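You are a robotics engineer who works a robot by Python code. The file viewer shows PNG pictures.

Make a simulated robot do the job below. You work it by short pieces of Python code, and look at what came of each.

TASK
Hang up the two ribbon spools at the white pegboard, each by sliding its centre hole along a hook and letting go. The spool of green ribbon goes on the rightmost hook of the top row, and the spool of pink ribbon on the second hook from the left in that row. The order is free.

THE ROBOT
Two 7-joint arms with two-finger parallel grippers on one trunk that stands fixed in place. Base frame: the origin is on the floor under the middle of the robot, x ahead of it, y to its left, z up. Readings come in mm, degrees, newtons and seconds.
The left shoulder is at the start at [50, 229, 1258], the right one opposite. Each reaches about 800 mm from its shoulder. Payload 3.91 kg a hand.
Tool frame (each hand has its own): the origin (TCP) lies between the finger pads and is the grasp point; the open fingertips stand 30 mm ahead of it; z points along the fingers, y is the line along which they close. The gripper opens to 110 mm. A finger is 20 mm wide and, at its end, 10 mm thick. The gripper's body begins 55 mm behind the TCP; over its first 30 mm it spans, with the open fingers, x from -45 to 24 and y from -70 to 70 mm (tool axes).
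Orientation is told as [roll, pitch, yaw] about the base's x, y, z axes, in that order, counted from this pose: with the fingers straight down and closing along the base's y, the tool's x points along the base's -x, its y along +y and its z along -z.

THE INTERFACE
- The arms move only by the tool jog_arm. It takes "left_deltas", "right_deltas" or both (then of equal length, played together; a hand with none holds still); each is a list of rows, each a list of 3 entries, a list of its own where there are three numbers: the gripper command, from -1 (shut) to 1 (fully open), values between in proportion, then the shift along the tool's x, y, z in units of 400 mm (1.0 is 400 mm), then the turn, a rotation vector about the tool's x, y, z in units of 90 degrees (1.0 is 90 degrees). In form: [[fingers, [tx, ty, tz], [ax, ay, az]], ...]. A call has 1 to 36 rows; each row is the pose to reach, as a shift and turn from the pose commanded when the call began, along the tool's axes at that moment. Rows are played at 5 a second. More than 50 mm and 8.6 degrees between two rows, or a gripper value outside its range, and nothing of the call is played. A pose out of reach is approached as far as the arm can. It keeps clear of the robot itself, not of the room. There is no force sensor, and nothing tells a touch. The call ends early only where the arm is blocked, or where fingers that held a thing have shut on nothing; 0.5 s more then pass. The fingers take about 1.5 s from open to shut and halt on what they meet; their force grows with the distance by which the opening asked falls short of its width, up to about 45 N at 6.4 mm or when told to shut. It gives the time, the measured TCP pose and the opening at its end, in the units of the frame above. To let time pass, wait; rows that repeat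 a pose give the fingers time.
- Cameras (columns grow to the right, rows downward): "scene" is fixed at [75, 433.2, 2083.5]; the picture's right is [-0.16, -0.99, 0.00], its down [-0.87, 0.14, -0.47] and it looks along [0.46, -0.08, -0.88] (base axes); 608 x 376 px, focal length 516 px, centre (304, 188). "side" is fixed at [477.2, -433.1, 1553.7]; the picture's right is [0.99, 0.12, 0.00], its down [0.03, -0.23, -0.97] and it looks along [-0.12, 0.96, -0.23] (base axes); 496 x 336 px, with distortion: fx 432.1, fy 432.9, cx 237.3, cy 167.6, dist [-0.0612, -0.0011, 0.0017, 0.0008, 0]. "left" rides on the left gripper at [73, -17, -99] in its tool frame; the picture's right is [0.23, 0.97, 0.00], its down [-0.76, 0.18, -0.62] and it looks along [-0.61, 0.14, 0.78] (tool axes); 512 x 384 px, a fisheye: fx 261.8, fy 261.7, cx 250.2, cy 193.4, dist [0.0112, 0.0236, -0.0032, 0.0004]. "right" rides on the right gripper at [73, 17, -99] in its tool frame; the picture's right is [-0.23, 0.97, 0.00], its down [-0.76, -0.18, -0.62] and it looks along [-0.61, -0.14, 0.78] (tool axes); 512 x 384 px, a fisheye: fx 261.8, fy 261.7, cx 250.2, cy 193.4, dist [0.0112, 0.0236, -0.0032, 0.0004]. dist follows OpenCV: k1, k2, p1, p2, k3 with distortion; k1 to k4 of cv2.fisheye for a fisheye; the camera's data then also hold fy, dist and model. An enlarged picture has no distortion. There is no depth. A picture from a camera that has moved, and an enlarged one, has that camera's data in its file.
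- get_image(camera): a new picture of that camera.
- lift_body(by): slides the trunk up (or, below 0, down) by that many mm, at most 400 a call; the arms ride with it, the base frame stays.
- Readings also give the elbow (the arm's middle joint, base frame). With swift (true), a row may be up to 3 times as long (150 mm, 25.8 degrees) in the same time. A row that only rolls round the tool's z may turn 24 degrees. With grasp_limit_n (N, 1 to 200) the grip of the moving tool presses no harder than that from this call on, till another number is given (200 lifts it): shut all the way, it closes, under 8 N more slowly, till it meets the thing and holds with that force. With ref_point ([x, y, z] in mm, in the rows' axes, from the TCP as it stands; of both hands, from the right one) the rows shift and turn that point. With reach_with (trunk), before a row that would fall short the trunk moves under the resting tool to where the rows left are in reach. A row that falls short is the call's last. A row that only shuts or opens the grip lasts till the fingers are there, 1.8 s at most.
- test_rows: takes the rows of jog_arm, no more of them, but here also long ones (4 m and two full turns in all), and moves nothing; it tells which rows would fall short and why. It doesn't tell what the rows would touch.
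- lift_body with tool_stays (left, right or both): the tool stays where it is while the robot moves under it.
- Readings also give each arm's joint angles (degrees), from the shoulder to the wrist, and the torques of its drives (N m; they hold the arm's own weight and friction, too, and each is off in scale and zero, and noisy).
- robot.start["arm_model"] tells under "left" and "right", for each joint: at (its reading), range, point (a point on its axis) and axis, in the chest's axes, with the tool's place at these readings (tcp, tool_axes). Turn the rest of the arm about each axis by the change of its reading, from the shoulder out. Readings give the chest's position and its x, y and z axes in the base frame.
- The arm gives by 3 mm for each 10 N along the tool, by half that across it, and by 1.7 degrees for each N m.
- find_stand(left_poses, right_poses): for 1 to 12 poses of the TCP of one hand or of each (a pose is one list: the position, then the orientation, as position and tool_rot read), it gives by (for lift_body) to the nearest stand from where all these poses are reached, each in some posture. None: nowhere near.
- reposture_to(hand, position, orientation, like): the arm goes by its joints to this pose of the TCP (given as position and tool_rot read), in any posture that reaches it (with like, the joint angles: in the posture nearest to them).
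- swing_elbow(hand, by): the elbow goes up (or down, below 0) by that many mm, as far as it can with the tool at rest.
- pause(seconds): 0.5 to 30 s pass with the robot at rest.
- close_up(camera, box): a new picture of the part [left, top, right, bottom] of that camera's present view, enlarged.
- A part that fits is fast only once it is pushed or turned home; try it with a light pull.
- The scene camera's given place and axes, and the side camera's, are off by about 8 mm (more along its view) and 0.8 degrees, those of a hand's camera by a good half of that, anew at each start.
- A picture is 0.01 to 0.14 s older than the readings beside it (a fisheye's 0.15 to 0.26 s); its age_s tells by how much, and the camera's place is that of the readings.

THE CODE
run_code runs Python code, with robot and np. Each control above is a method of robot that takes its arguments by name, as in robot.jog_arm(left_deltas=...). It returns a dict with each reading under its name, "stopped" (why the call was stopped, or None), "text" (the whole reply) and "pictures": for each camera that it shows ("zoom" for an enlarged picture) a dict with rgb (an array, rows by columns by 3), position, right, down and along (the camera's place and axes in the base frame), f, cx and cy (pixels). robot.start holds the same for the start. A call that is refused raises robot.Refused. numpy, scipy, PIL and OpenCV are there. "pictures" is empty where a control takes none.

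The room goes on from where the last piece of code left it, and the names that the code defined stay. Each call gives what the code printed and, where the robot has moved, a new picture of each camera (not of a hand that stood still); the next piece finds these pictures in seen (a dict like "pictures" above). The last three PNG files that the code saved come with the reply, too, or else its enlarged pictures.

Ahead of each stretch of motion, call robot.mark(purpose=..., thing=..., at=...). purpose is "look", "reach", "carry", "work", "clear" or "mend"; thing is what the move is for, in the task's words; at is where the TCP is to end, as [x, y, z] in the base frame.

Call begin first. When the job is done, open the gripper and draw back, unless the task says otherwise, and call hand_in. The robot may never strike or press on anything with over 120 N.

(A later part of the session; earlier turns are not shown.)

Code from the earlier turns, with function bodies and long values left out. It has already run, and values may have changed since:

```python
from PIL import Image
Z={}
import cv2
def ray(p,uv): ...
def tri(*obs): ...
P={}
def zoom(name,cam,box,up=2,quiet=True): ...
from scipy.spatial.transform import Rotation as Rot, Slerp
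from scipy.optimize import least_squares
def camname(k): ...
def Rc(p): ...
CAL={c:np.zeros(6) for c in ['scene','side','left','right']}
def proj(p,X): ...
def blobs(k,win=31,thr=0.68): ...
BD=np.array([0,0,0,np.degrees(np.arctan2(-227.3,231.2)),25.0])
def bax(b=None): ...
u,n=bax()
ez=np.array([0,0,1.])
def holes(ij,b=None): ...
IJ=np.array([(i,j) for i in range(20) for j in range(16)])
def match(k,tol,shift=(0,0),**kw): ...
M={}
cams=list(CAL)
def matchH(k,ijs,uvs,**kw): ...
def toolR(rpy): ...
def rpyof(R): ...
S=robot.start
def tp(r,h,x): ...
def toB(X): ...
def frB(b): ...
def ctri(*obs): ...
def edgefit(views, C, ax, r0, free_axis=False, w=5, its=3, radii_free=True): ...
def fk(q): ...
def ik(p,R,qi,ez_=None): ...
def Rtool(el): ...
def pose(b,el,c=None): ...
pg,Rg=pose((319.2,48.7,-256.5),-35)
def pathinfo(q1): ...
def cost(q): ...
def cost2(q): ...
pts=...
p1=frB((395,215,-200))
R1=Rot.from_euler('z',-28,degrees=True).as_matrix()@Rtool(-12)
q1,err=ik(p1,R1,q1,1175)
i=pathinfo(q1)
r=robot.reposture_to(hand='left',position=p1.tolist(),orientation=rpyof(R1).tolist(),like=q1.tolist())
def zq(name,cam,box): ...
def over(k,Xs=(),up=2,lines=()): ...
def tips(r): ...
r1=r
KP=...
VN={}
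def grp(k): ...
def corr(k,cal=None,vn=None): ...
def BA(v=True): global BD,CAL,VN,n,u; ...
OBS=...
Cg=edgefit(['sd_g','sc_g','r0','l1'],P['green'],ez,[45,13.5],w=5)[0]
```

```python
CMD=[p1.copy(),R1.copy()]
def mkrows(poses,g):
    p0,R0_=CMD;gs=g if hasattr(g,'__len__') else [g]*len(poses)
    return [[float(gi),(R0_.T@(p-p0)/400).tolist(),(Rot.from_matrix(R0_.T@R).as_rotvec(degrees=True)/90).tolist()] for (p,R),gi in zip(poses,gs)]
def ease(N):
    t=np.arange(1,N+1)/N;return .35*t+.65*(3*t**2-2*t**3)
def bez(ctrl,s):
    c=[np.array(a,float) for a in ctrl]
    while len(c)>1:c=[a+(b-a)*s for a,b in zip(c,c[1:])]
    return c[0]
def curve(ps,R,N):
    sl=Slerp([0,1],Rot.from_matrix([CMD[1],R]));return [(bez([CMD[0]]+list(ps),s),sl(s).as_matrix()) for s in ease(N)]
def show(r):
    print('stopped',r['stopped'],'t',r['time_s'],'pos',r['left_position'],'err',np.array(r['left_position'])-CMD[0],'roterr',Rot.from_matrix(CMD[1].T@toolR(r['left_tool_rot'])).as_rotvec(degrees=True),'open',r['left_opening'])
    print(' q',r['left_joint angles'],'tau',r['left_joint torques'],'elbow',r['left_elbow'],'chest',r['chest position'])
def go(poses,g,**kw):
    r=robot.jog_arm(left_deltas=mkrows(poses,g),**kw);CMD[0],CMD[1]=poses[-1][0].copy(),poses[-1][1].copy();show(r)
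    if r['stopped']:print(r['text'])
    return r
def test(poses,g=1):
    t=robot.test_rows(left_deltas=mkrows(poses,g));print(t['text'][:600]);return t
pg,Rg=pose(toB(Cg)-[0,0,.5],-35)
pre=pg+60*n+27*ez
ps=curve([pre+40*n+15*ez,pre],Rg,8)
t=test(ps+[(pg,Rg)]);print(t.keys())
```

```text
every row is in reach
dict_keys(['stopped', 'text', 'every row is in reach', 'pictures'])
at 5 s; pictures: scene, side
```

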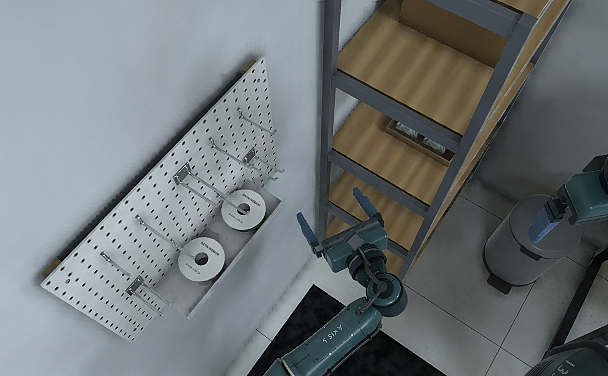

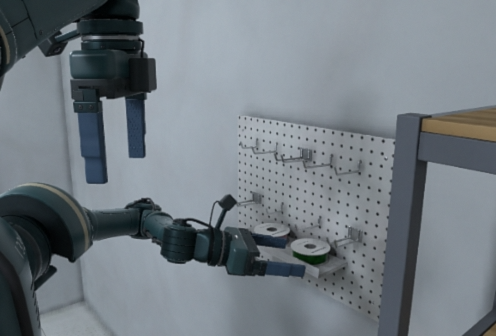

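```python
robot.mark(purpose='reach',thing='spool of green ribbon',at=pg.tolist())
r2=r=go(ps,1)
```

```text
stopped None t 6.8 pos [484.3, 440.9, 1167.6] err [ 0.1 -1.  -0.2] roterr [-0.1 -0.1  0.1] open 109.8
 q [45.8, 67.8, -34.2, 119.8, 27.0, -99.5, -107.1] tau [10.15, 6.48, 6.18, 1.17, -0.91, 0.15, -0.09] elbow [154.3, 511.5, 1179.2] chest [-1.1, -1.4, 1257.0]
at 7 s; pictures: scene, left, side
```

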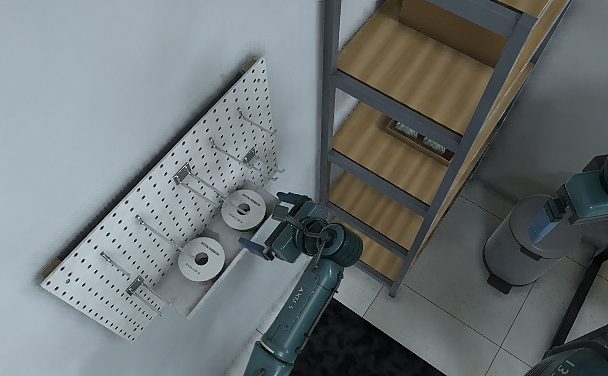

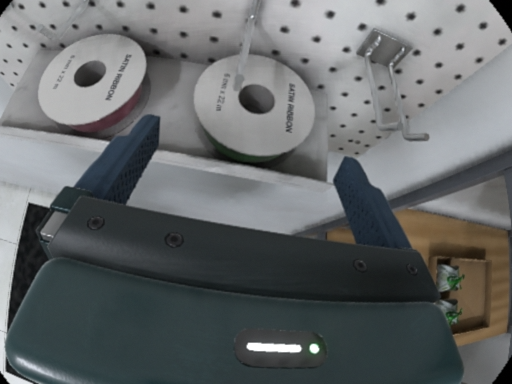

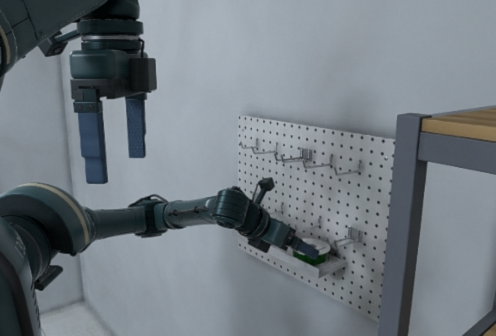

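```python
zq('l2','left',[180,0,440,190]);zq('l2_g','left',[185,40,325,175])
M['l2']=match('l2',8,win=41);print(len(M['l2'][0]),(proj(corr('l2'),holes(M['l2'][0]))-M['l2'][1]).mean(0))
BA()
Cg=edgefit(['sd_g','sc_g','r0','l1','l2_g'],Cg,ez,[45,13.5],w=7)[0]
def circ(C,ax,r,N=72):
    e1=np.cross(ax,[0.3,0.9,0.1]);e1/=np.linalg.norm(e1);e2=np.cross(ax,e1);a=np.linspace(0,2*np.pi,N);return C+r*(np.outer(np.cos(a),e1)+np.outer(np.sin(a),e2))
zq('sc_2','scene',[200,180,340,267]);zq('sd_2','side',[262,222,345,278])
over('l2',[holes(M['l2'][0]),tips(r)],lines=[circ(Cg,ez,45.2),circ(Cg,ez,13.5)]);over('sc_2',[tips(r)]);over('sd_2',[tips(r)])
```

```text
45 [0.6 1. ]
board [344.03, 758.31, 1392.64, -45.17, 25.56] sd [0.62, 0.69, 0.31, 0.07, 0.03]
scene [0.5, 1.27, -3.96, -0.33, -0.66, 0.52]
side [2.31, 4.8, -2.73, -0.5, 0.22, 0.27]
left [-1.19, 2.32, -4.52, -0.36, -0.03, -0.15]
right [-4.64, 1.47, -0.95, 0.34, -0.4, -0.21]
l0 [0.06, -0.14, 0.04, -0.1, -0.16, -0.17]
l1 [0.5, -0.07, -0.55, 0.11, -0.02, 0.17]
l2 [-0.45, 0.15, 0.15, -0.02, 0.26, -0.01]
r0 [-0.07, 0.02, -0.0, 0.03, -0.03, -0.02]
sc_all 202 0.11; sd_all 200 0.21; sd_hl 56 0.3; sd_hr 37 0.34; sc_hl 73 0.28; sc_hr 72 0.28; sd_sp 49 0.27; sc_sp 61 0.21; l0 77 0.12; r0 83 0.18; l1 61 0.22; l2 45 0.26; l_fr [-4.6 -2.8] l_fr [-5.7  1.1] l_fl [3.9 0.1] l_fl [2.9 3.9] sd_f [-2.  -0.2] sd_f [-1.8 -0.4] sd_f [-2.  -0.2] sd_f [-0.9 -0.9] sc_1 [ 2.9 -1.7] sc_1 [-0.7 -0.3] sc_1 [-0.1  1. ] sd_1 [-0.5  0.7] sd_1 [-1.3 -0.5] 
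fit [ 537.   494.1 1133.3] [ 323.4   49.3 -259.4] [-0.0, -0.0, 1.0] [45.3 13.5] inl 758 833
at 7 s; pictures: l2.png, sc_2.png, sd_2.png
```

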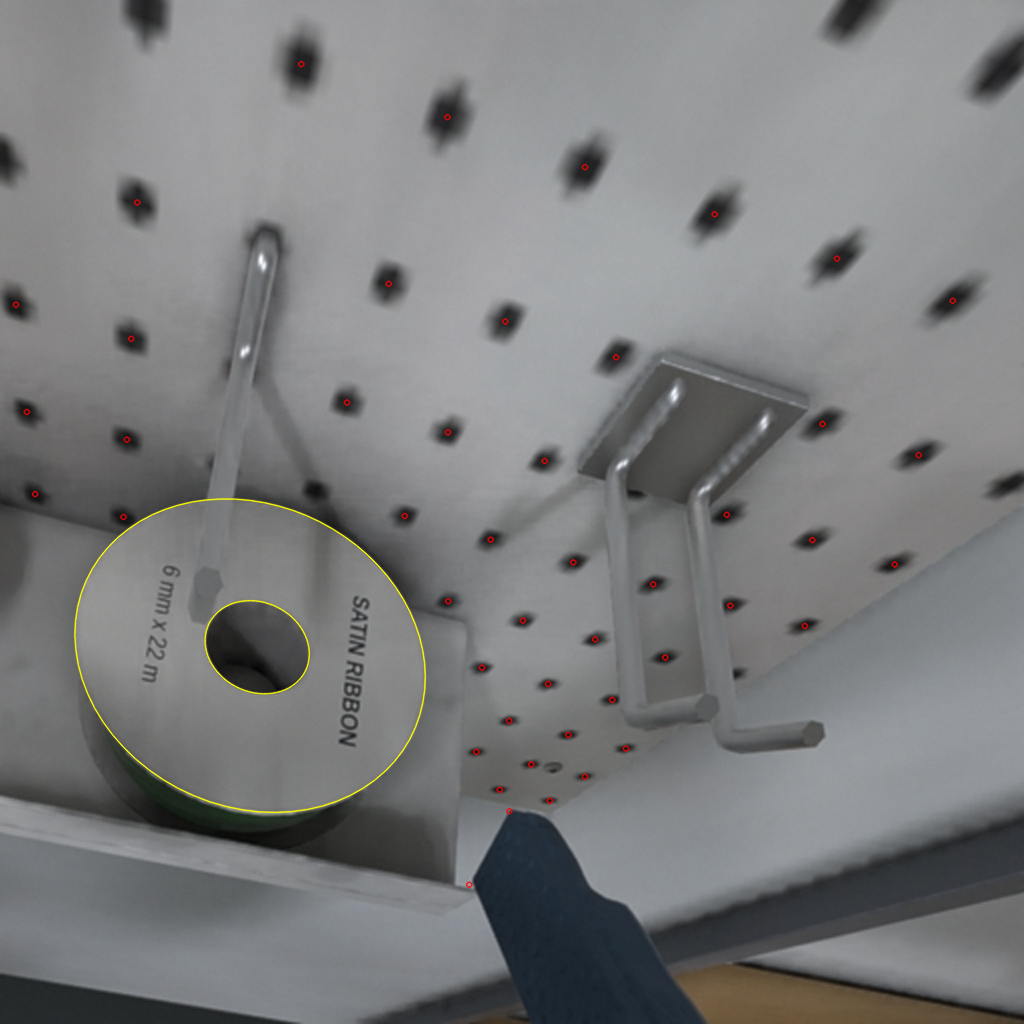

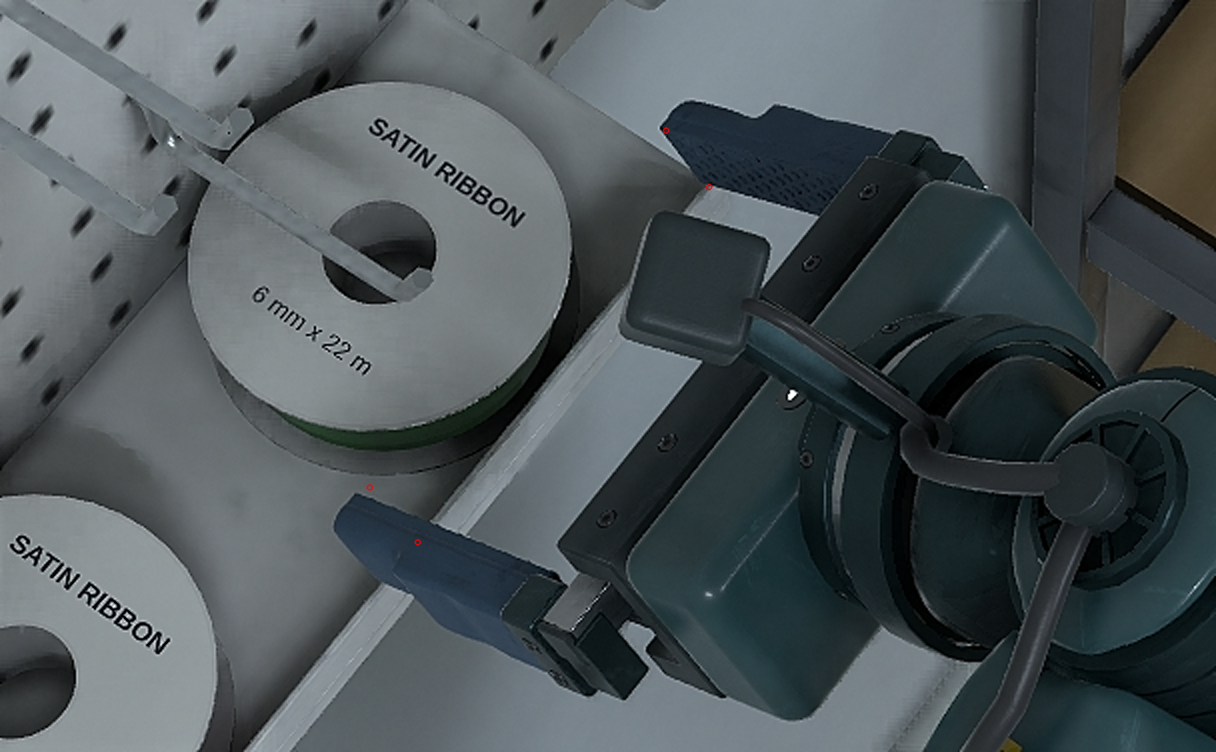

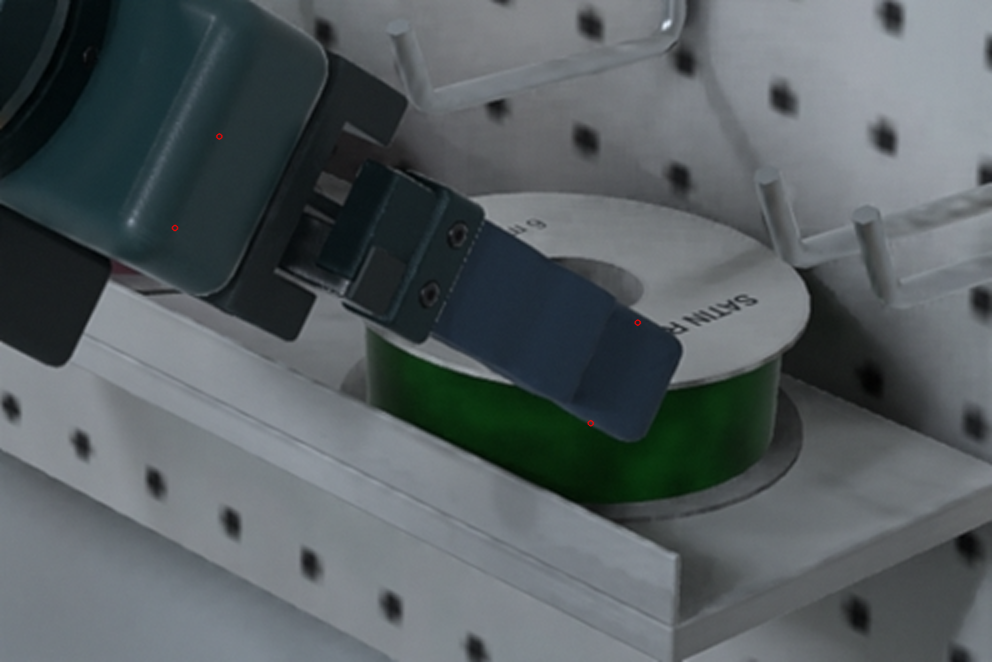

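```python
pg,Rg=pose(toB(Cg)+[0.5,0,-.7],-35)
robot.mark(purpose='reach',thing='spool of green ribbon',at=pg.tolist())
ps=curve([pg],Rg,6)
r3=r=go(ps+[ps[-1]],[1]*6+[-1],grasp_limit_n=25)
zq('l3_g','left',[150,80,350,260]);zq('sd_3','side',[275,215,358,271])
over('l3_g',[tips(r)],lines=[circ(Cg,ez,45.2),circ(Cg,ez,13.5)]);over('sd_3',[tips(r)])
```

```text
stopped None t 9.7 pos [528.7, 485.0, 1139.9] err [ 1.2  1.1 -0.6] roterr [ 0.  -0.1  0.1] open 88.9
 q [45.4, 65.7, -35.9, 106.6, 24.2, -88.1, -111.4] tau [10.7, 7.2, 6.6, 1.52, -0.8, 0.3, -0.06] elbow [162.1, 504.5, 1173.0] chest [-1.0, -1.4, 1257.0]
at 10 s; pictures: scene, left, side, l3_g.png, sd_3.png
```

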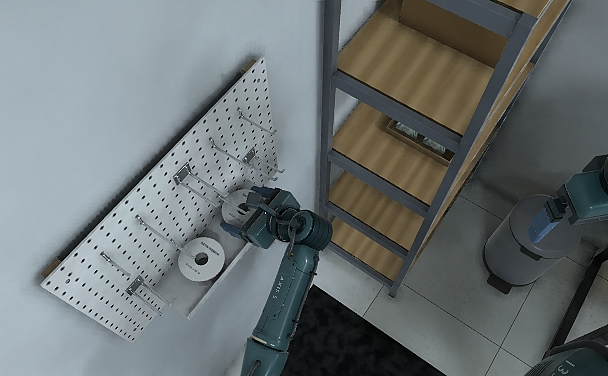

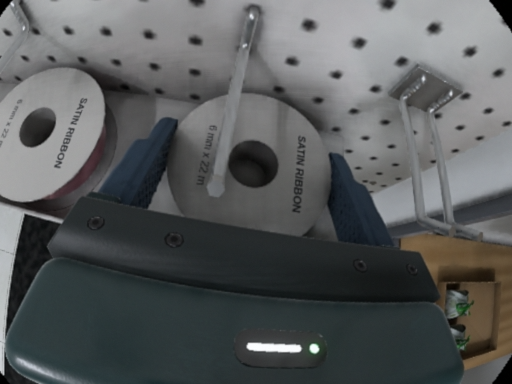

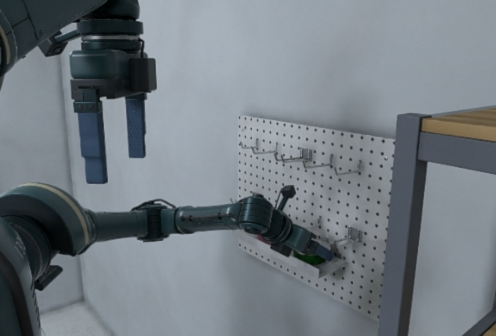

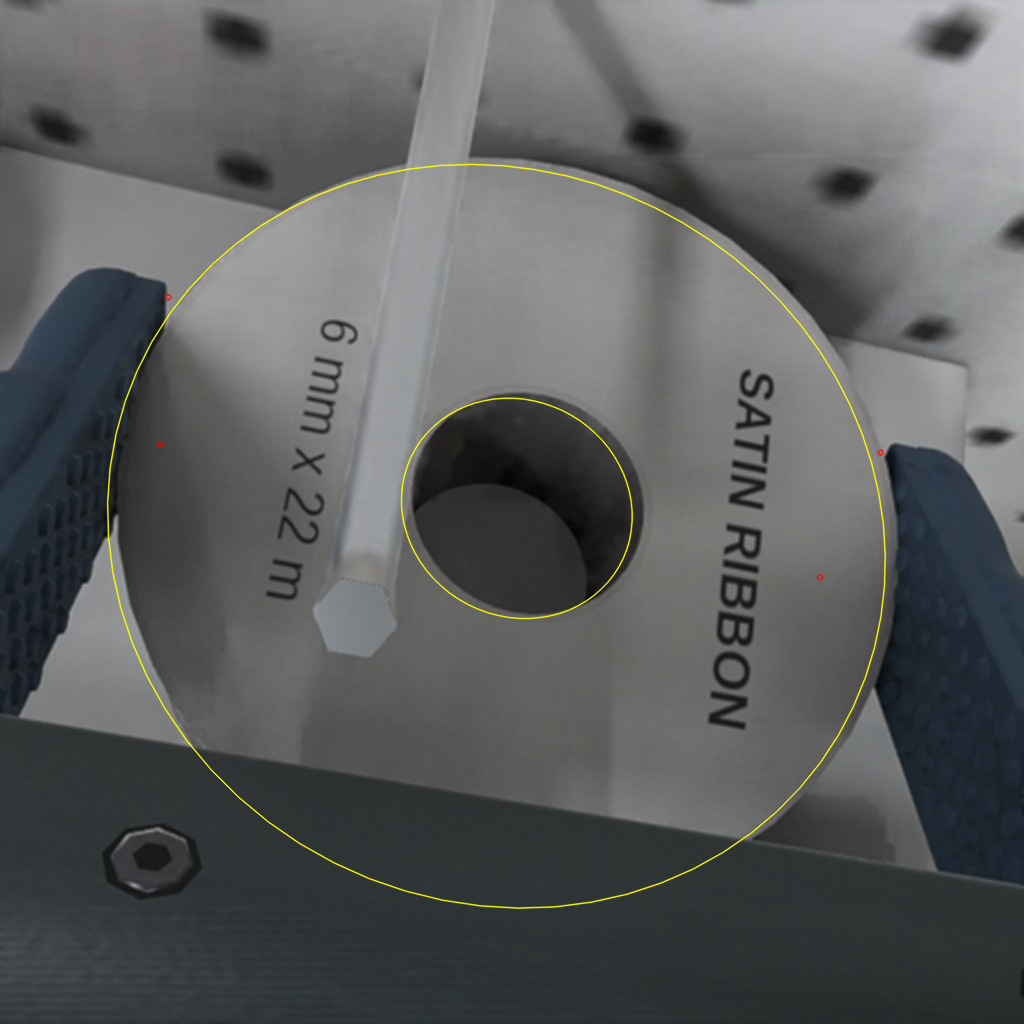

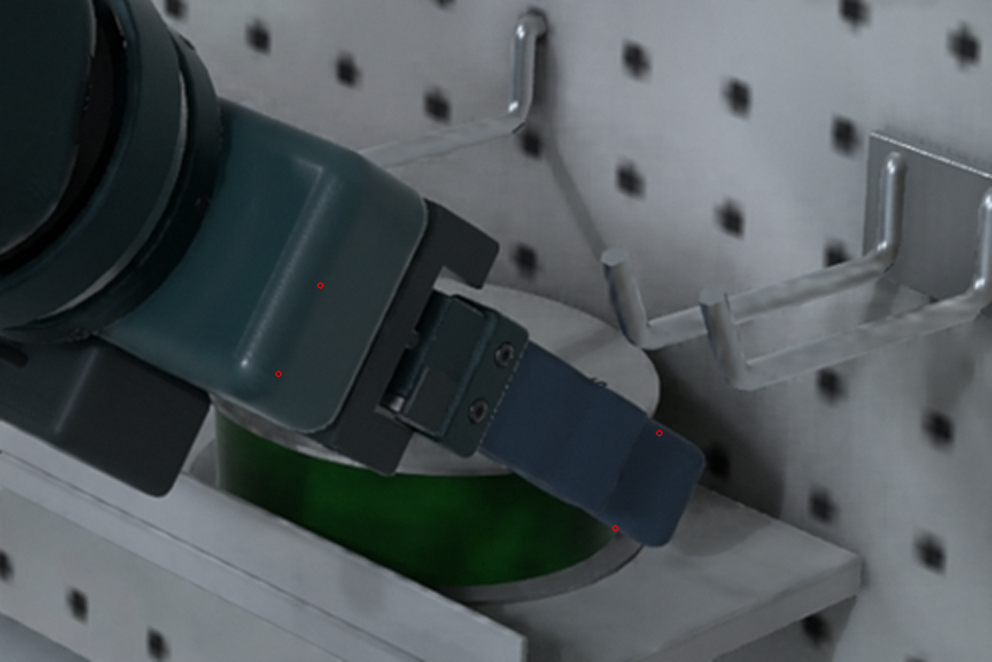

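```python
def boxpts(lo,hi,st=4):
    g=np.stack(np.meshgrid(*[np.linspace(a,b,max(2,int((b-a)/st)+1)) for a,b in zip(lo,hi)],indexing='ij'),-1).reshape(-1,3)
    return g[(np.isclose(g,lo)|np.isclose(g,hi)).any(1)]
def grip_pts(o):
    h=o/2;f=np.r_[boxpts((-10,h,8),(10,h+10,30),3),boxpts((-12,h,-42),(12,h+15,8),3),boxpts((-19,h,-68),(19,h+15,-42))]
    body=np.r_[boxpts((-25,-52,-107),(25,52,-55)),boxpts((-45,-18,-98),(-25,18,-56))]
    cyl=np.concatenate([circ(np.array([0,0,z]),ez,42 if z>-145 else 52,40) for z in range(-240,-106,8)])
    cam=np.array([73,-17,-99])+boxpts((-15,-15,-28),(15,15,1))@np.array([[.23,.97,0],[-.76,.18,-.62],[-.61,.14,.78]])
    return dict(finger=np.r_[f,f*[1,-1,1]],body=body,cyl=cyl,cam=cam)
def hookline(uu,z0,L):
    k=[(0,z0),(4.7,z0-2),(4.7,z0-19),(L-8.6,z0-19+(L-13.3)*.056),(L,z0-1.5+(L-13.3)*.056)]
    return np.array([(uu,*(np.array(a)+(np.array(b)-a)*t)) for a,b in zip(k,k[1:]) for t in np.linspace(0,1,30)])
pt=BD[4]
HK={'h1':hookline(3*pt,-2*pt,58),'h2':hookline(6*pt,-2*pt,83.3),'h3a':hookline(10*pt-11.2,-2*pt,93.5),'h3b':hookline(10*pt+11.2,-2*pt,93.5),'h4':hookline(13*pt,-2*pt,93.5),'h5':hookline(16*pt,-2*pt,83.3),
'la':hookline(3*pt-11.2,-8*pt,83.3),'lb':hookline(3*pt+11.2,-8*pt,83.3),'lP':hookline(7*pt,-8*pt,58),'lG':hookline(12*pt,-8*pt,83.3),'lRa':hookline(16*pt-11.2,-8*pt,83.3),'lRb':hookline(16*pt+11.2,-8*pt,83.3),
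'lip':np.array([(a,96.5,-276) for a in np.arange(80,394,1.5)])}
from scipy.spatial import cKDTree
AX=Rg.T@ez;SC=Rg.T@(Cg-pg)
def clear(poses,o,spool=True,skip=(),start=None):
    G=grip_pts(o)
    if spool:G['spool']=np.concatenate([circ(SC-AX*d,AX,rr,90) for d in(0,28.4) for rr in(45.3,40,34,28,22)]+[circ(SC-AX*d,AX,45.3,90) for d in(7,14,21)])
    best={};prev=start or CMD
    trees={k:cKDTree(v) for k,v in HK.items()}
    for i,(p,R) in enumerate(poses):
        sl=Slerp([0,1],Rot.from_matrix([prev[1],R]))
        for s in(.33,.67,1):
            for gk,X in G.items():
                B=toB(prev[0]+(p-prev[0])*s+X@sl(s).as_matrix().T)
                ds={hk:t.query(B)[0].min()-2.5 for hk,t in trees.items() if not(gk=='spool' and hk in skip)};ds['board']=B[:,1].min()
                for hk,d in ds.items():
                    if d<best.get((gk,hk),(25,))[0]:best[(gk,hk)]=(round(float(d),1),i)
        prev=(p,R)
    print(sorted(best.items(),key=lambda a:a[1]))
    pp=[start or CMD]+list(poses)
    print('steps',[(round(np.linalg.norm(b[0]-a[0])),round(np.degrees(Rot.from_matrix(a[1].T@b[1]).magnitude()),1).item()) for a,b in zip(pp,pp[1:])])
def ae(uu,a,e,th):
    t=np.radians(th);return np.array([uu,a*np.cos(t)-e*np.sin(t),a*np.sin(t)+e*np.cos(t)])
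def carry(b0,uh):
    L=[pose(b0+d,-35,SC) for d in [(0,.7,4),(0,1,12),(0,1.5,20),(0,6,24),(0,20,25),(0,42,26),(0,68,27)]]
    b1=b0+(0,68,27);b3=ae(uh,104,-89.25,30);N=12
    for t in np.arange(1,N+1)/N:
        s=.25*t+.75*np.sin(t*np.pi/2);w=.35*t+.65*(3*t*t-2*t**3)
        L.append(pose(bez([b1,b1+(0,70,3),b3+((b1[0]-uh)*.1,45,-40),b3],s),-35+60*w,SC))
    return L
ps=carry(toB(Cg),16*pt);clear(ps,89);print(toB(ps[-1][0]));t=test(ps+[pose((16*pt,59,-74),45,SC)],-1)
```

```text
[(('spool', 'lip'), (-1.6, 1)), (('spool', 'board'), (4.3, 0)), (('body', 'lG'), (9.0, 0)), (('spool', 'lG'), (9.6, 4)), (('finger', 'lRa'), (11.9, 4)), (('spool', 'h5'), (17.0, 15)), (('body', 'lRa'), (22.2, 0)), (('finger', 'lip'), (22.4, 6)), (('cam', 'h4'), (23.9, 3)), (('finger', 'lG'), (24.8, 1))]
steps [(4, 0.0), (8, 0.0), (8, 0.0), (6, 0.0), (14, 0.0), (22, 0.0), (26, 0.0), (23, 2.5), (24, 3.9), (28, 5.0), (30, 5.8), (30, 6.3), (27, 6.6), (24, 6.6), (19, 6.3), (15, 5.8), (11, 5.0), (8, 3.9), (5, 2.5)]
[409.5 148.  -33.8]
every row is in reach
at 10 s; pictures: scene, side
```

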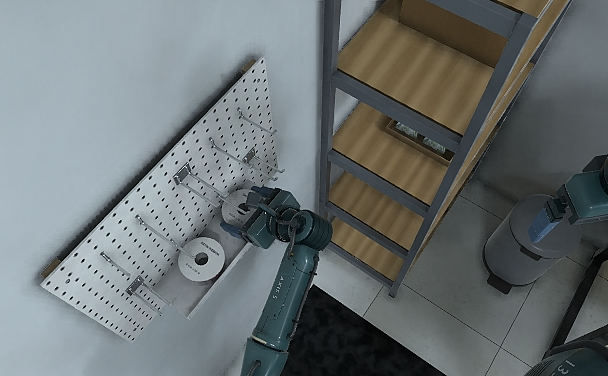

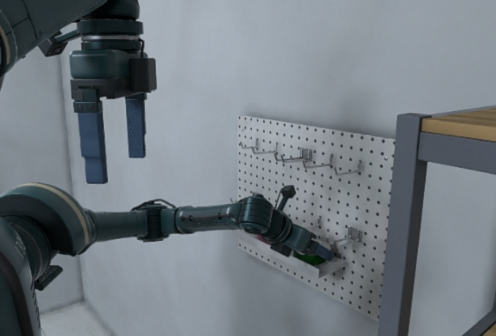

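```python
def carry(b0,uh,a=104):
    L=[pose(b0+d,-35,SC) for d in [(0,0,4),(0,0,12),(0,0,20),(0,1,24.5),(0,12,25.5),(0,38,26),(0,68,27)]]
    b1=b0+(0,68,27);b3=ae(uh,a,-89.25,30);N=12
    for t in np.arange(1,N+1)/N:
        s=.25*t+.75*np.sin(t*np.pi/2);w=.35*t+.65*(3*t*t-2*t**3)
        L.append(pose(bez([b1,b1+(0,70,3),b3+((b1[0]-uh)*.1,50,-30),b3],s),-35+60*w,SC))
    return L
ps=carry(toB(Cg),16*pt);clear(ps,89)
robot.mark(purpose='carry',thing='spool of green ribbon',at=pose((16*pt,59,-74),45,SC)[0].tolist())
r4=r=go(ps,-1)
```

```text
[(('spool', 'lip'), (-0.6, 1)), (('spool', 'board'), (4.1, 2)), (('spool', 'lG'), (8.7, 4)), (('body', 'lG'), (8.8, 0)), (('finger', 'lRa'), (11.9, 5)), (('spool', 'h5'), (19.9, 15)), (('cam', 'h4'), (21.2, 3)), (('body', 'lRa'), (22.1, 0)), (('finger', 'lip'), (22.7, 6)), (('finger', 'lG'), (24.8, 1))]
steps [(4, 0.0), (8, 0.0), (8, 0.0), (5, 0.0), (11, 0.0), (26, 0.0), (30, 0.0), (24, 2.5), (25, 3.9), (29, 5.0), (31, 5.8), (30, 6.3), (28, 6.6), (23, 6.6), (19, 6.3), (14, 5.8), (11, 5.0), (7, 3.9), (5, 2.5)]
stopped None t 13.9 pos [526.3, 365.0, 1357.6] err [-1.5  1.4 -1.3] roterr [-0.3  0.1 -0.1] open 88.9
 q [76.9, 57.8, -70.5, 116.6, -29.5, -96.2, -104.8] tau [12.08, 2.43, 6.57, 0.71, -0.85, 0.24, -0.06] elbow [228.6, 480.3, 1224.6] chest [-0.0, -0.0, 1258.0]
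at 14 s; pictures: scene, left, side
```

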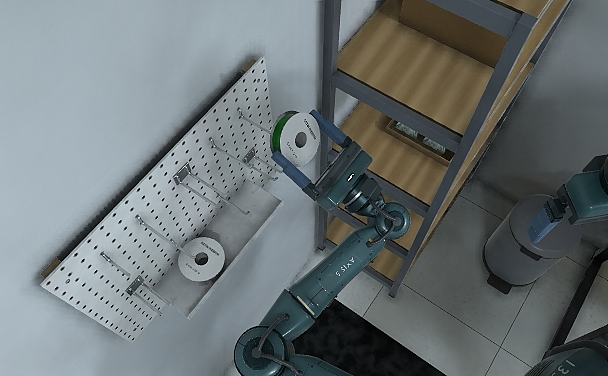

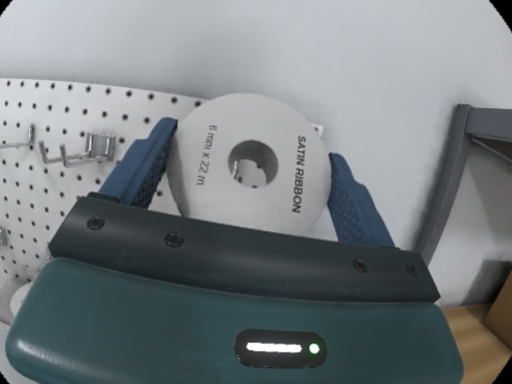

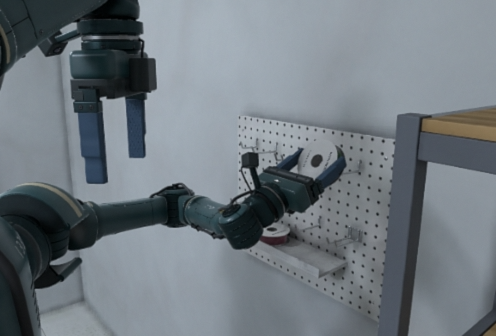

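```python
zq('sc_4','scene',[230,100,340,175]);zq('sd_4','side',[285,130,368,186]);zq('l4_g','left',[210,120,296,206])
Cn=CMD[0]+CMD[1]@SC;An=CMD[1]@AX;print('cmd',toB(Cn),'read',toB(tp(r,'left',SC)))
C,A,_=edgefit(['sc_4','sd_4'],tp(r,'left',SC),An,[45.3,13.5],free_axis=True,w=9,its=4)
print('axis B',(A@u).round(3),np.degrees(np.arctan2(A[2],A@n)),'offset to cmd',toB(C)-toB(Cn))
for k in('sc_4','sd_4','l4_g'):over(k,lines=[circ(C,A,45.3),circ(C,A,13.5),circ(C-28.4*A,A,13.5),frB(HK['h5'])])
```

```text
cmd [409.  134.7 -25.3] read [407.  134.7 -26.5]
fit [ 534.8  371.3 1363.3] [408.9 137.5 -29.3] [-0.619, -0.605, 0.501] [45.2 13.5] inl 252 285
axis B -0.008 30.058800633497686 offset to cmd [-0.1  2.8 -4. ]
at 14 s; pictures: sc_4.png, sd_4.png, l4_g.png
```

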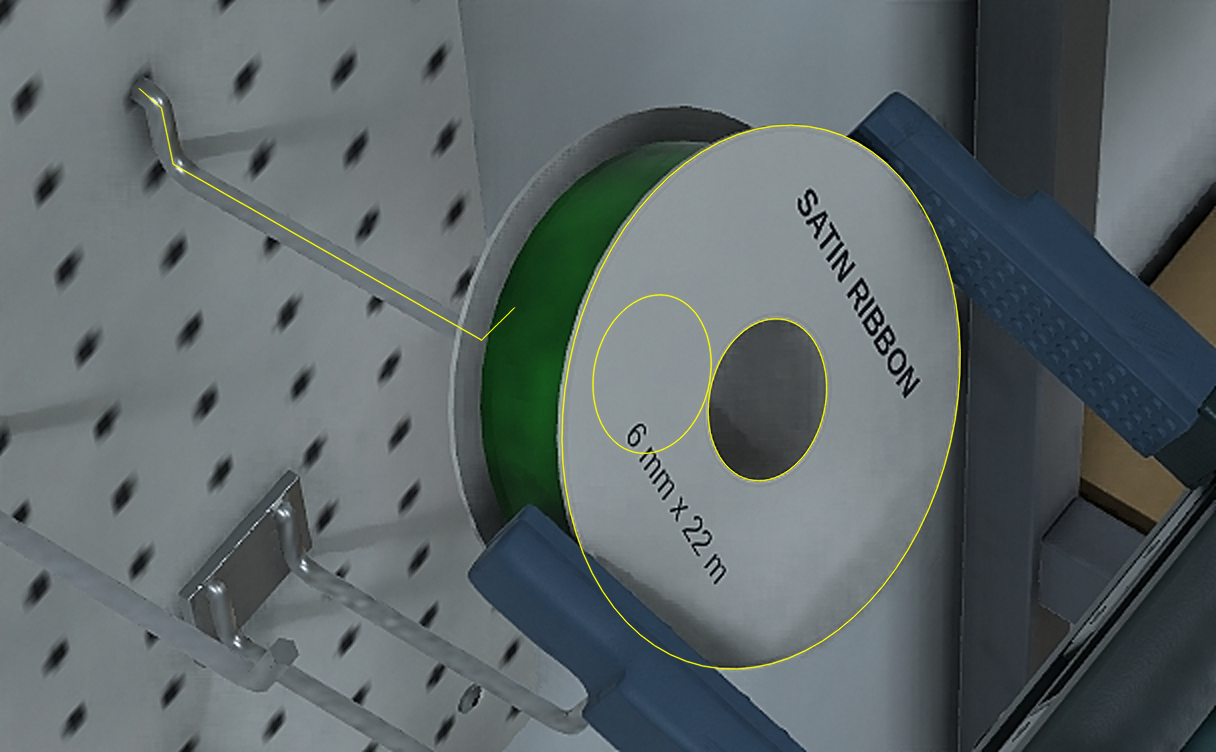

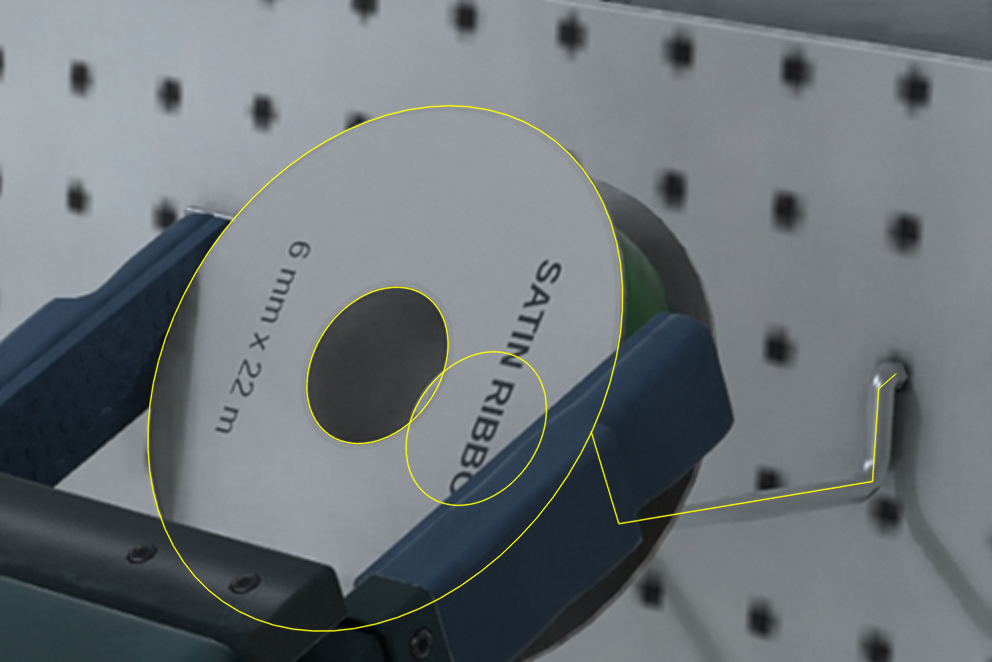

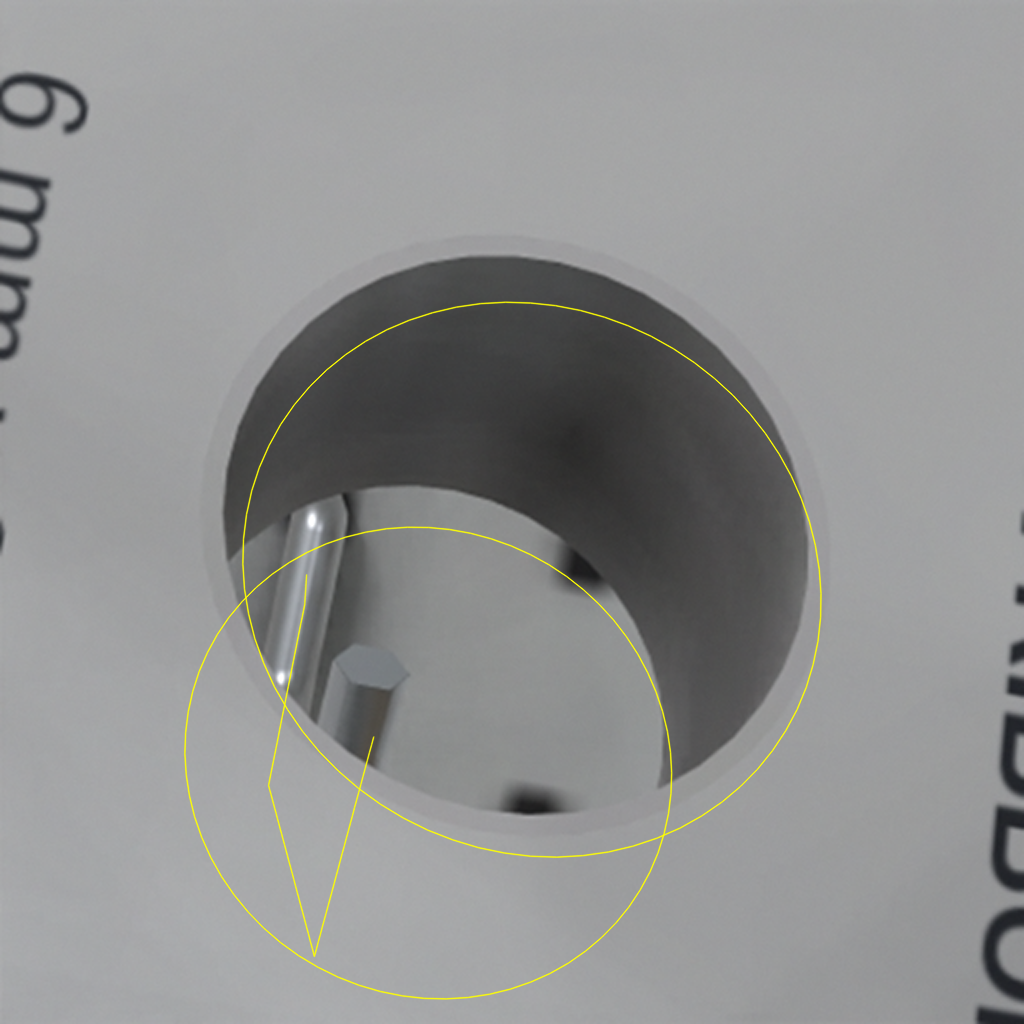

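```python
def viewfit(g,keys,extra=(),tol=12,win=41):
    MM={k:match(k,tol,win=win) for k in keys}
    def res(x):
        vn={g:x};r=[((proj(corr(k,CAL,vn),holes(ij))-uv)/.5).ravel() for k,(ij,uv) in MM.items()]
        r+=[(proj(corr(k,CAL,vn),X)[0]-uv)/s for k,X,uv,s in extra]
        return np.concatenate(r+[x/np.array([3,3,3,.7,.7,.7])])
    s=least_squares(res,np.zeros(6),loss='soft_l1',f_scale=2);VN[g]=s.x
    print(g,np.round(s.x,2).tolist(),{k:(len(ij),round(float(np.sqrt(((proj(corr(k),holes(ij))-uv)**2).mean())),2)) for k,(ij,uv) in MM.items()},[proj(corr(k),X)[0]-uv for k,X,uv,s in extra])
zq('l4','left',[20,70,180,230])
viewfit('l4',['l4'],[('l4_g',frB((409,83.3,-48.7)),(185,333),1.5),('l4_g',holes((17,3))[0],(266.5,403.5),2),('l4_g',holes((17,2))[0],(292,283),2)])
Ch,Ah,_=edgefit(['l4_g'],C+2*ez,A,[13.5],w=14,its=4,radii_free=False)
zq('l4_s','left',[150,80,350,260]);Ch,Ah,_=edgefit(['l4_g','l4_s'],Ch,A,[45.3,13.5],w=6,its=4,radii_free=False,free_axis=True)
over('l4',[holes(IJ[IJ[:,0]>6])]);over('l4_g',lines=[circ(C,A,13.5),circ(C-28.4*A,A,13.5),frB(HK['h5'])])
```

```text
Traceback (most recent call last):
  File "code27", line 11, in <module>
    viewfit('l4',['l4'],[('l4_g',frB((409,83.3,-48.7)),(185,333),1.5),('l4_g',holes((17,3))[0],(266.5,403.5),2),('l4_g',holes((17,2))[0],(292,283),2)])
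    ~~~~~~~^^^^^^^^^^^^^^^^^^^^^^^^^^^^^^^^^^^^^^^^^^^^^^^^^^^^^^^^^^^^^^^^^^^^^^^^^^^^^^^^^^^^^^^^^^^^^^^^^^^^^^^^^^^^^^^^^^^^^^^^^^^^^^^^^^^^^^^^^^^^
  File "code27", line 3, in viewfit
    MM={k:match(k,tol,win=win) for k in keys}
          ~~~~~^^^^^^^^^^^^^^^
  File "code7", line 45, in match
    H,inl=cv2.findHomography(IJ[m].astype(float),B[D.argmin(1)[m]],cv2.RANSAC,1.2)
          ~~~~~~~~~~~~~~~~~~^^^^^^^^^^^^^^^^^^^^^^^^^^^^^^^^^^^^^^^^^^^^^^^^^^^^^^
cv2.error: OpenCV(4.12.0) /io/opencv/modules/calib3d/src/fundam.cpp:390: error: (-28:Unknown error code -28) The input arrays should have at least 4 corresponding point sets to calculate Homography in function 'findHomography'
at 14 s; pictures: 046_zoom.png
```

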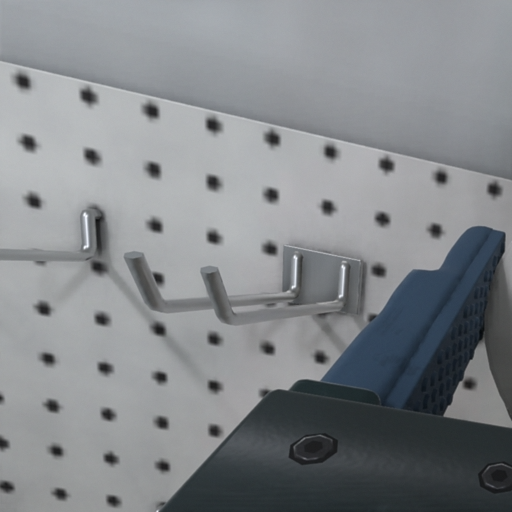

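```python
print(proj(corr('l4'),holes([(6,0),(6,2),(13,0)])))
viewfit('l4',['l4'],[('l4_g',frB((409,83.3,-48.7)),(185,333),1.5),('l4_g',holes((17,3))[0],(266.5,403.5),3),('l4_g',holes((17,2))[0],(292,283),3)],tol=20)
Ch,Ah,_=edgefit(['l4_g'],C,A,[13.5],w=20,its=4,radii_free=False)
zq('l4_s','left',[150,80,350,260]);Ch,Ah,_=edgefit(['l4_g','l4_s'],Ch,A,[45.3,13.5],w=6,its=4,radii_free=False,free_axis=True)
over('l4',[holes(IJ[IJ[:,0]>4])]);over('l4_g',lines=[circ(C,A,13.5),circ(C-28.4*A,A,13.5),frB(HK['h5'])])
for k,rr in(('l0',S),('l1',r1),('l2',r2),('l3_g',r3),('l4',r4)):
    R=toolR(rr['left_tool_rot']);print(k,R.T@(Z[k]['position']-rr['left_position']),np.round(R.T@Z[k]['along'],3).tolist())
```

```text
[[ 81.2 110.3]
 [ 86.3 227.7]
 [491.7 202.6]]
l4 [2.9, 0.07, -1.33, -1.31, -0.78, -0.42] {'l4': (45, 0.33)} [array([0.8, 0.1]), array([-1.6,  6.6]), array([ 2.5, -3.6])]
fit [ 533.5  369.9 1362.5] [409.1 139.4 -30.2] [-0.619, -0.605, 0.501] [13.5] inl 81 89
fit [ 533.3  369.7 1362.5] [409.1 139.8 -30.1] [-0.609, -0.6, 0.519] [45.3 13.5] inl 212 236
l0 [ 71.7 -17.2 -98.7] [-0.606, 0.142, 0.783]
l1 [ 72.1 -17.4 -98.7] [-0.607, 0.143, 0.782]
l2 [ 72.7 -17.4 -98. ] [-0.608, 0.138, 0.782]
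l3_g [ 73.5 -16.3 -98. ] [-0.607, 0.138, 0.783]
l4 [ 73.4 -17.  -98.9] [-0.608, 0.142, 0.781]
at 14 s; pictures: l4.png, l4_g.png
```

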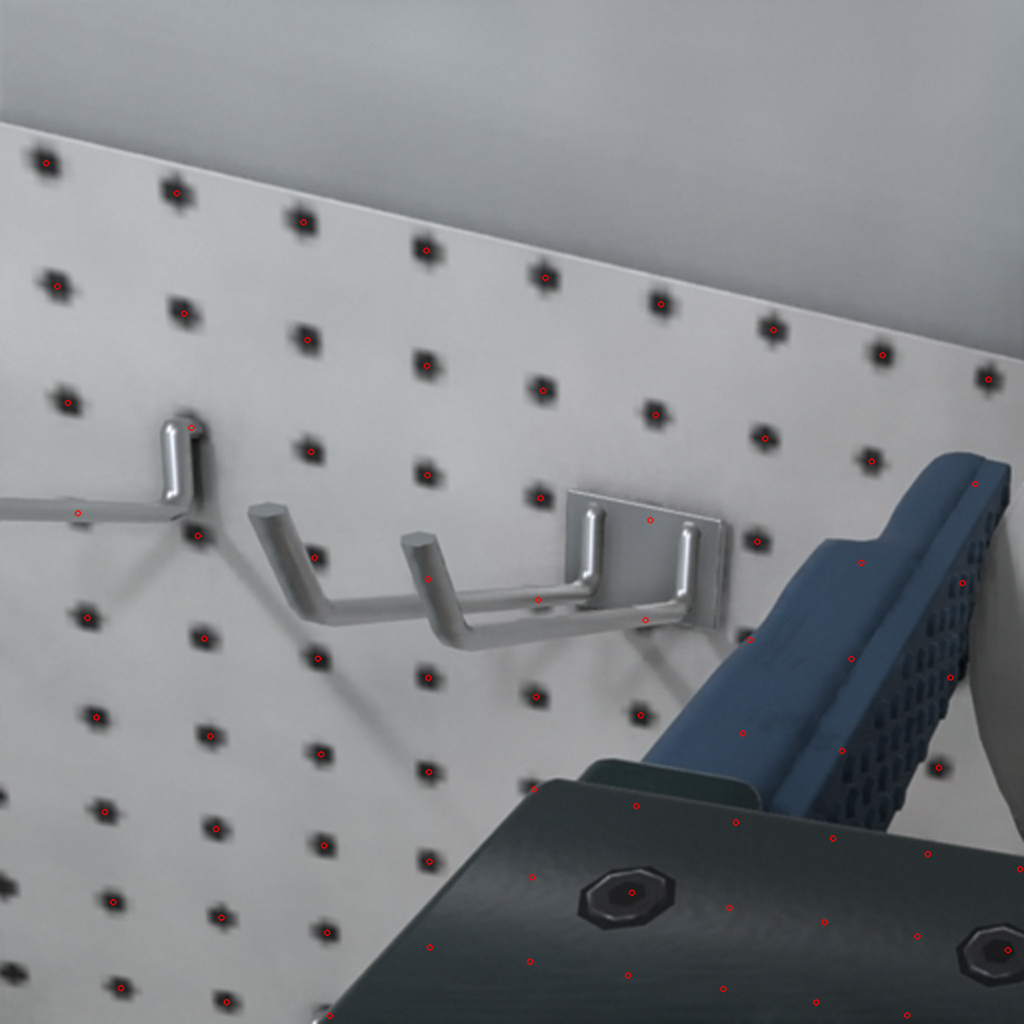

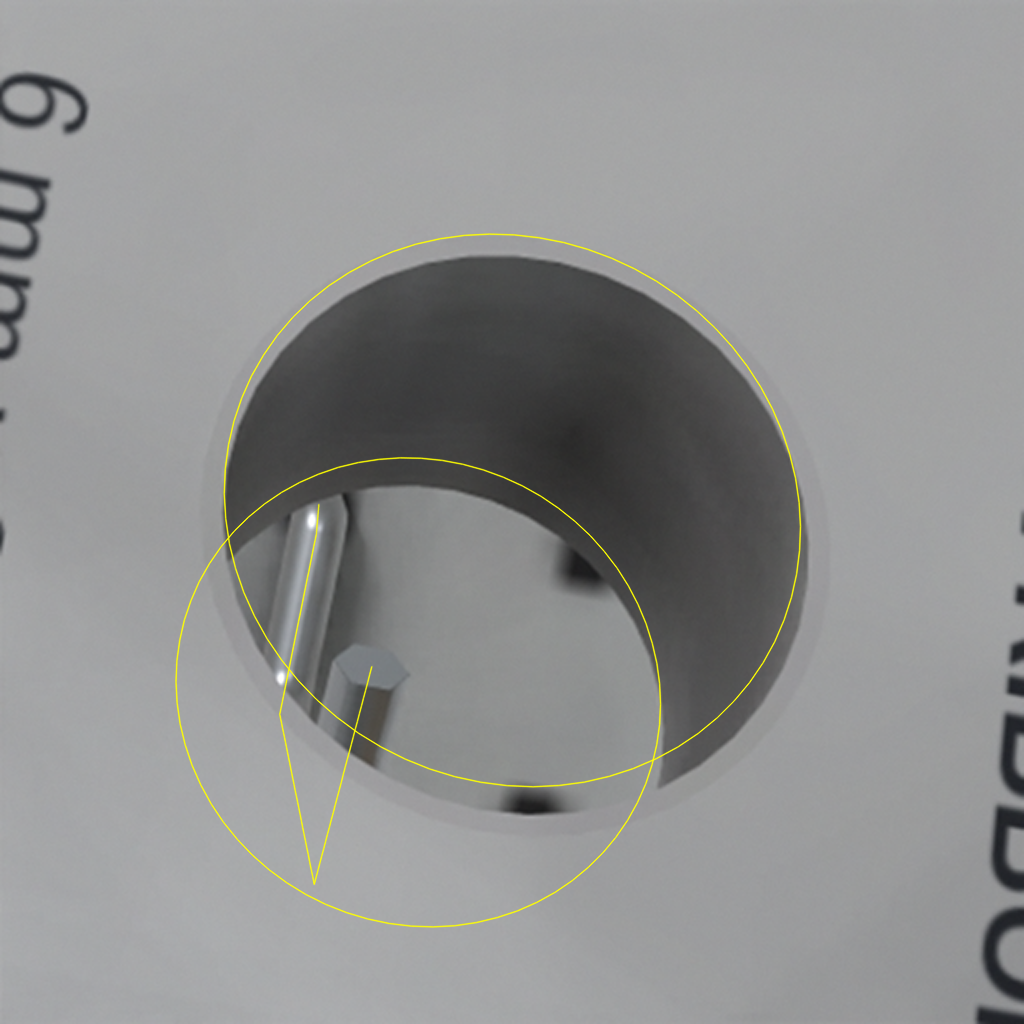

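```python
OFF=np.array([0,3.6,-4.4]);TH=28.4
def midpose(m,th,off):
    t=np.radians(th);return pose(np.array(m)+TH/2*np.array([0,np.cos(t),np.sin(t)])-off,55-th,SC)
def slideW(uh):
    return [(ae(uh,85,-89.5,30),30),(ae(uh,76,-89.2,30),30),(ae(uh,66,-89.2,30),30),(ae(uh,57,-89.2,30),30),(ae(uh,48,-89.2,30),30),
       ((uh,79,-57.4),28.5),((uh,72,-61),25.5),((uh,65,-64.5),21.5),((uh,58,-67.5),17),((uh,52,-70),13),((uh,47.5,-72),10.5),((uh,45,-73.5),9.5)]
def holemargin(W,hk):
    out=[]
    for (m0,t0),(m1,t1) in zip(W,W[1:]):
        mm=99
        for s in np.linspace(0,1,6):
            m=np.array(m0)+(np.array(m1)-m0)*s;t=np.radians(t0+(t1-t0)*s);a=np.array([0,np.cos(t),np.sin(t)]);d=HK[hk]-m;al=d@a;k=np.abs(al)<TH/2+1.5
            if k.any():mm=min(mm,13.5-2.5-np.linalg.norm(d[k]-np.outer(al[k],a),axis=1).max())
        out.append(round(float(mm),1))
    return out
W=slideW(16*pt);print(holemargin(W,'h5'));clear([midpose(m,t,0) for m,t in W],89,skip=('h5',))
ps=[midpose(m,t,OFF) for m,t in W];t=test(ps,-1)
```

```text
[99.0, 99.0, 5.6, 5.6, 5.3, 4.8, 4.8, 5.9, 5.8, 4.7, 3.7]
[(('finger', 'h4'), (15.2, 9)), (('spool', 'board'), (23.5, 11)), (('body', 'lRa'), (24.9, 11)), (('body', 'lRb'), (24.9, 11))]
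steps [(5, 0.0), (9, 0.0), (10, 0.0), (9, 0.0), (9, 0.0), (9, 1.5), (9, 3.0), (9, 4.0), (9, 4.5), (8, 4.0), (6, 2.5), (3, 1.0)]
every row is in reach
at 14 s; pictures: scene, side
```

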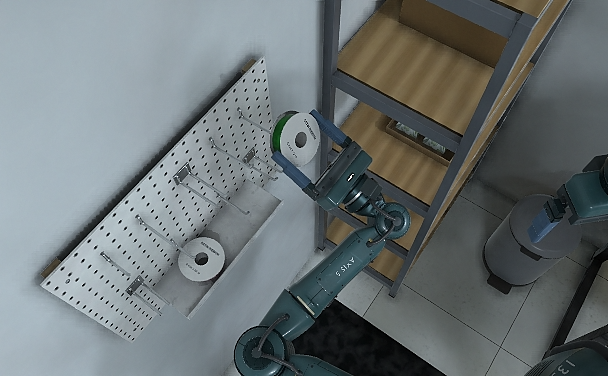

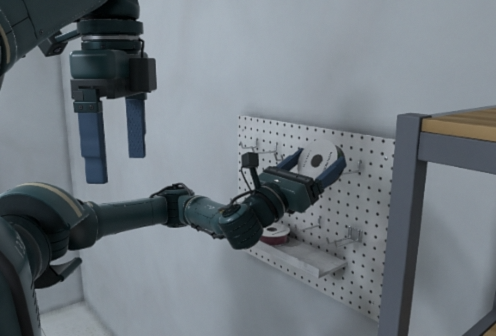

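```python
def slideW(uh):
    return [(ae(uh,85,-90.5,30),30),(ae(uh,76,-89.2,30),30),(ae(uh,66,-89.2,30),30),(ae(uh,57,-89.2,30),30),(ae(uh,48,-89.2,30),30),
       ((uh,79,-57.4),28.5),((uh,72,-61),25.5),((uh,65,-64.5),21.5),((uh,58,-67.5),17),((uh,51.5,-70.5),13),((uh,46.5,-73.3),10.5),((uh,44,-75.3),9.5)]
W=slideW(16*pt);ps=[midpose(m,t,OFF) for m,t in W]
robot.mark(purpose='carry',thing='spool of green ribbon',at=ps[-1][0].tolist())
r5=r=go(ps,-1)
zq('sc_5','scene',[205,85,315,160]);zq('sd_5','side',[305,145,388,201]);zq('l5_s','left',[150,80,350,260])
Cn=CMD[0]+CMD[1]@SC;An=CMD[1]@AX
C,A,_=edgefit(['sc_5','sd_5'],frB(toB(Cn)+OFF),An,[45.3,13.5],free_axis=True,w=8,its=4,radii_free=False)
print('tilt',np.degrees(np.arctan2(A[2],A@n)),'offset to cmd',toB(C)-toB(Cn),'mid',toB(C-A*TH/2))
for k in('sc_5','sd_5'):over(k,lines=[circ(C,A,45.3),circ(C,A,13.5)])
over('l5_s')
```

```text
stopped None t 16.6 pos [588.4, 422.4, 1311.4] err [ 1.  -0.4 -0.1] roterr [-0.2 -0.2 -0. ] open 88.9
 q [70.3, 55.9, -77.1, 89.6, -57.2, -83.7, -78.6] tau [13.68, 3.12, 7.11, 1.21, -0.63, -0.22, -0.08] elbow [230.2, 476.5, 1200.5] chest [-0.0, -0.2, 1258.0]
fit [ 595.   428.5 1318.8] [410.9  54.6 -73.8] [-0.705, -0.689, 0.167] [45.3 13.5] inl 268 291
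tilt 9.600985121630801 offset to cmd [ 1.8  0.1 -5.2] mid [411.   40.5 -76.2]
at 17 s; pictures: scene, left, side, sc_5.png, sd_5.png, l5_s.png
```

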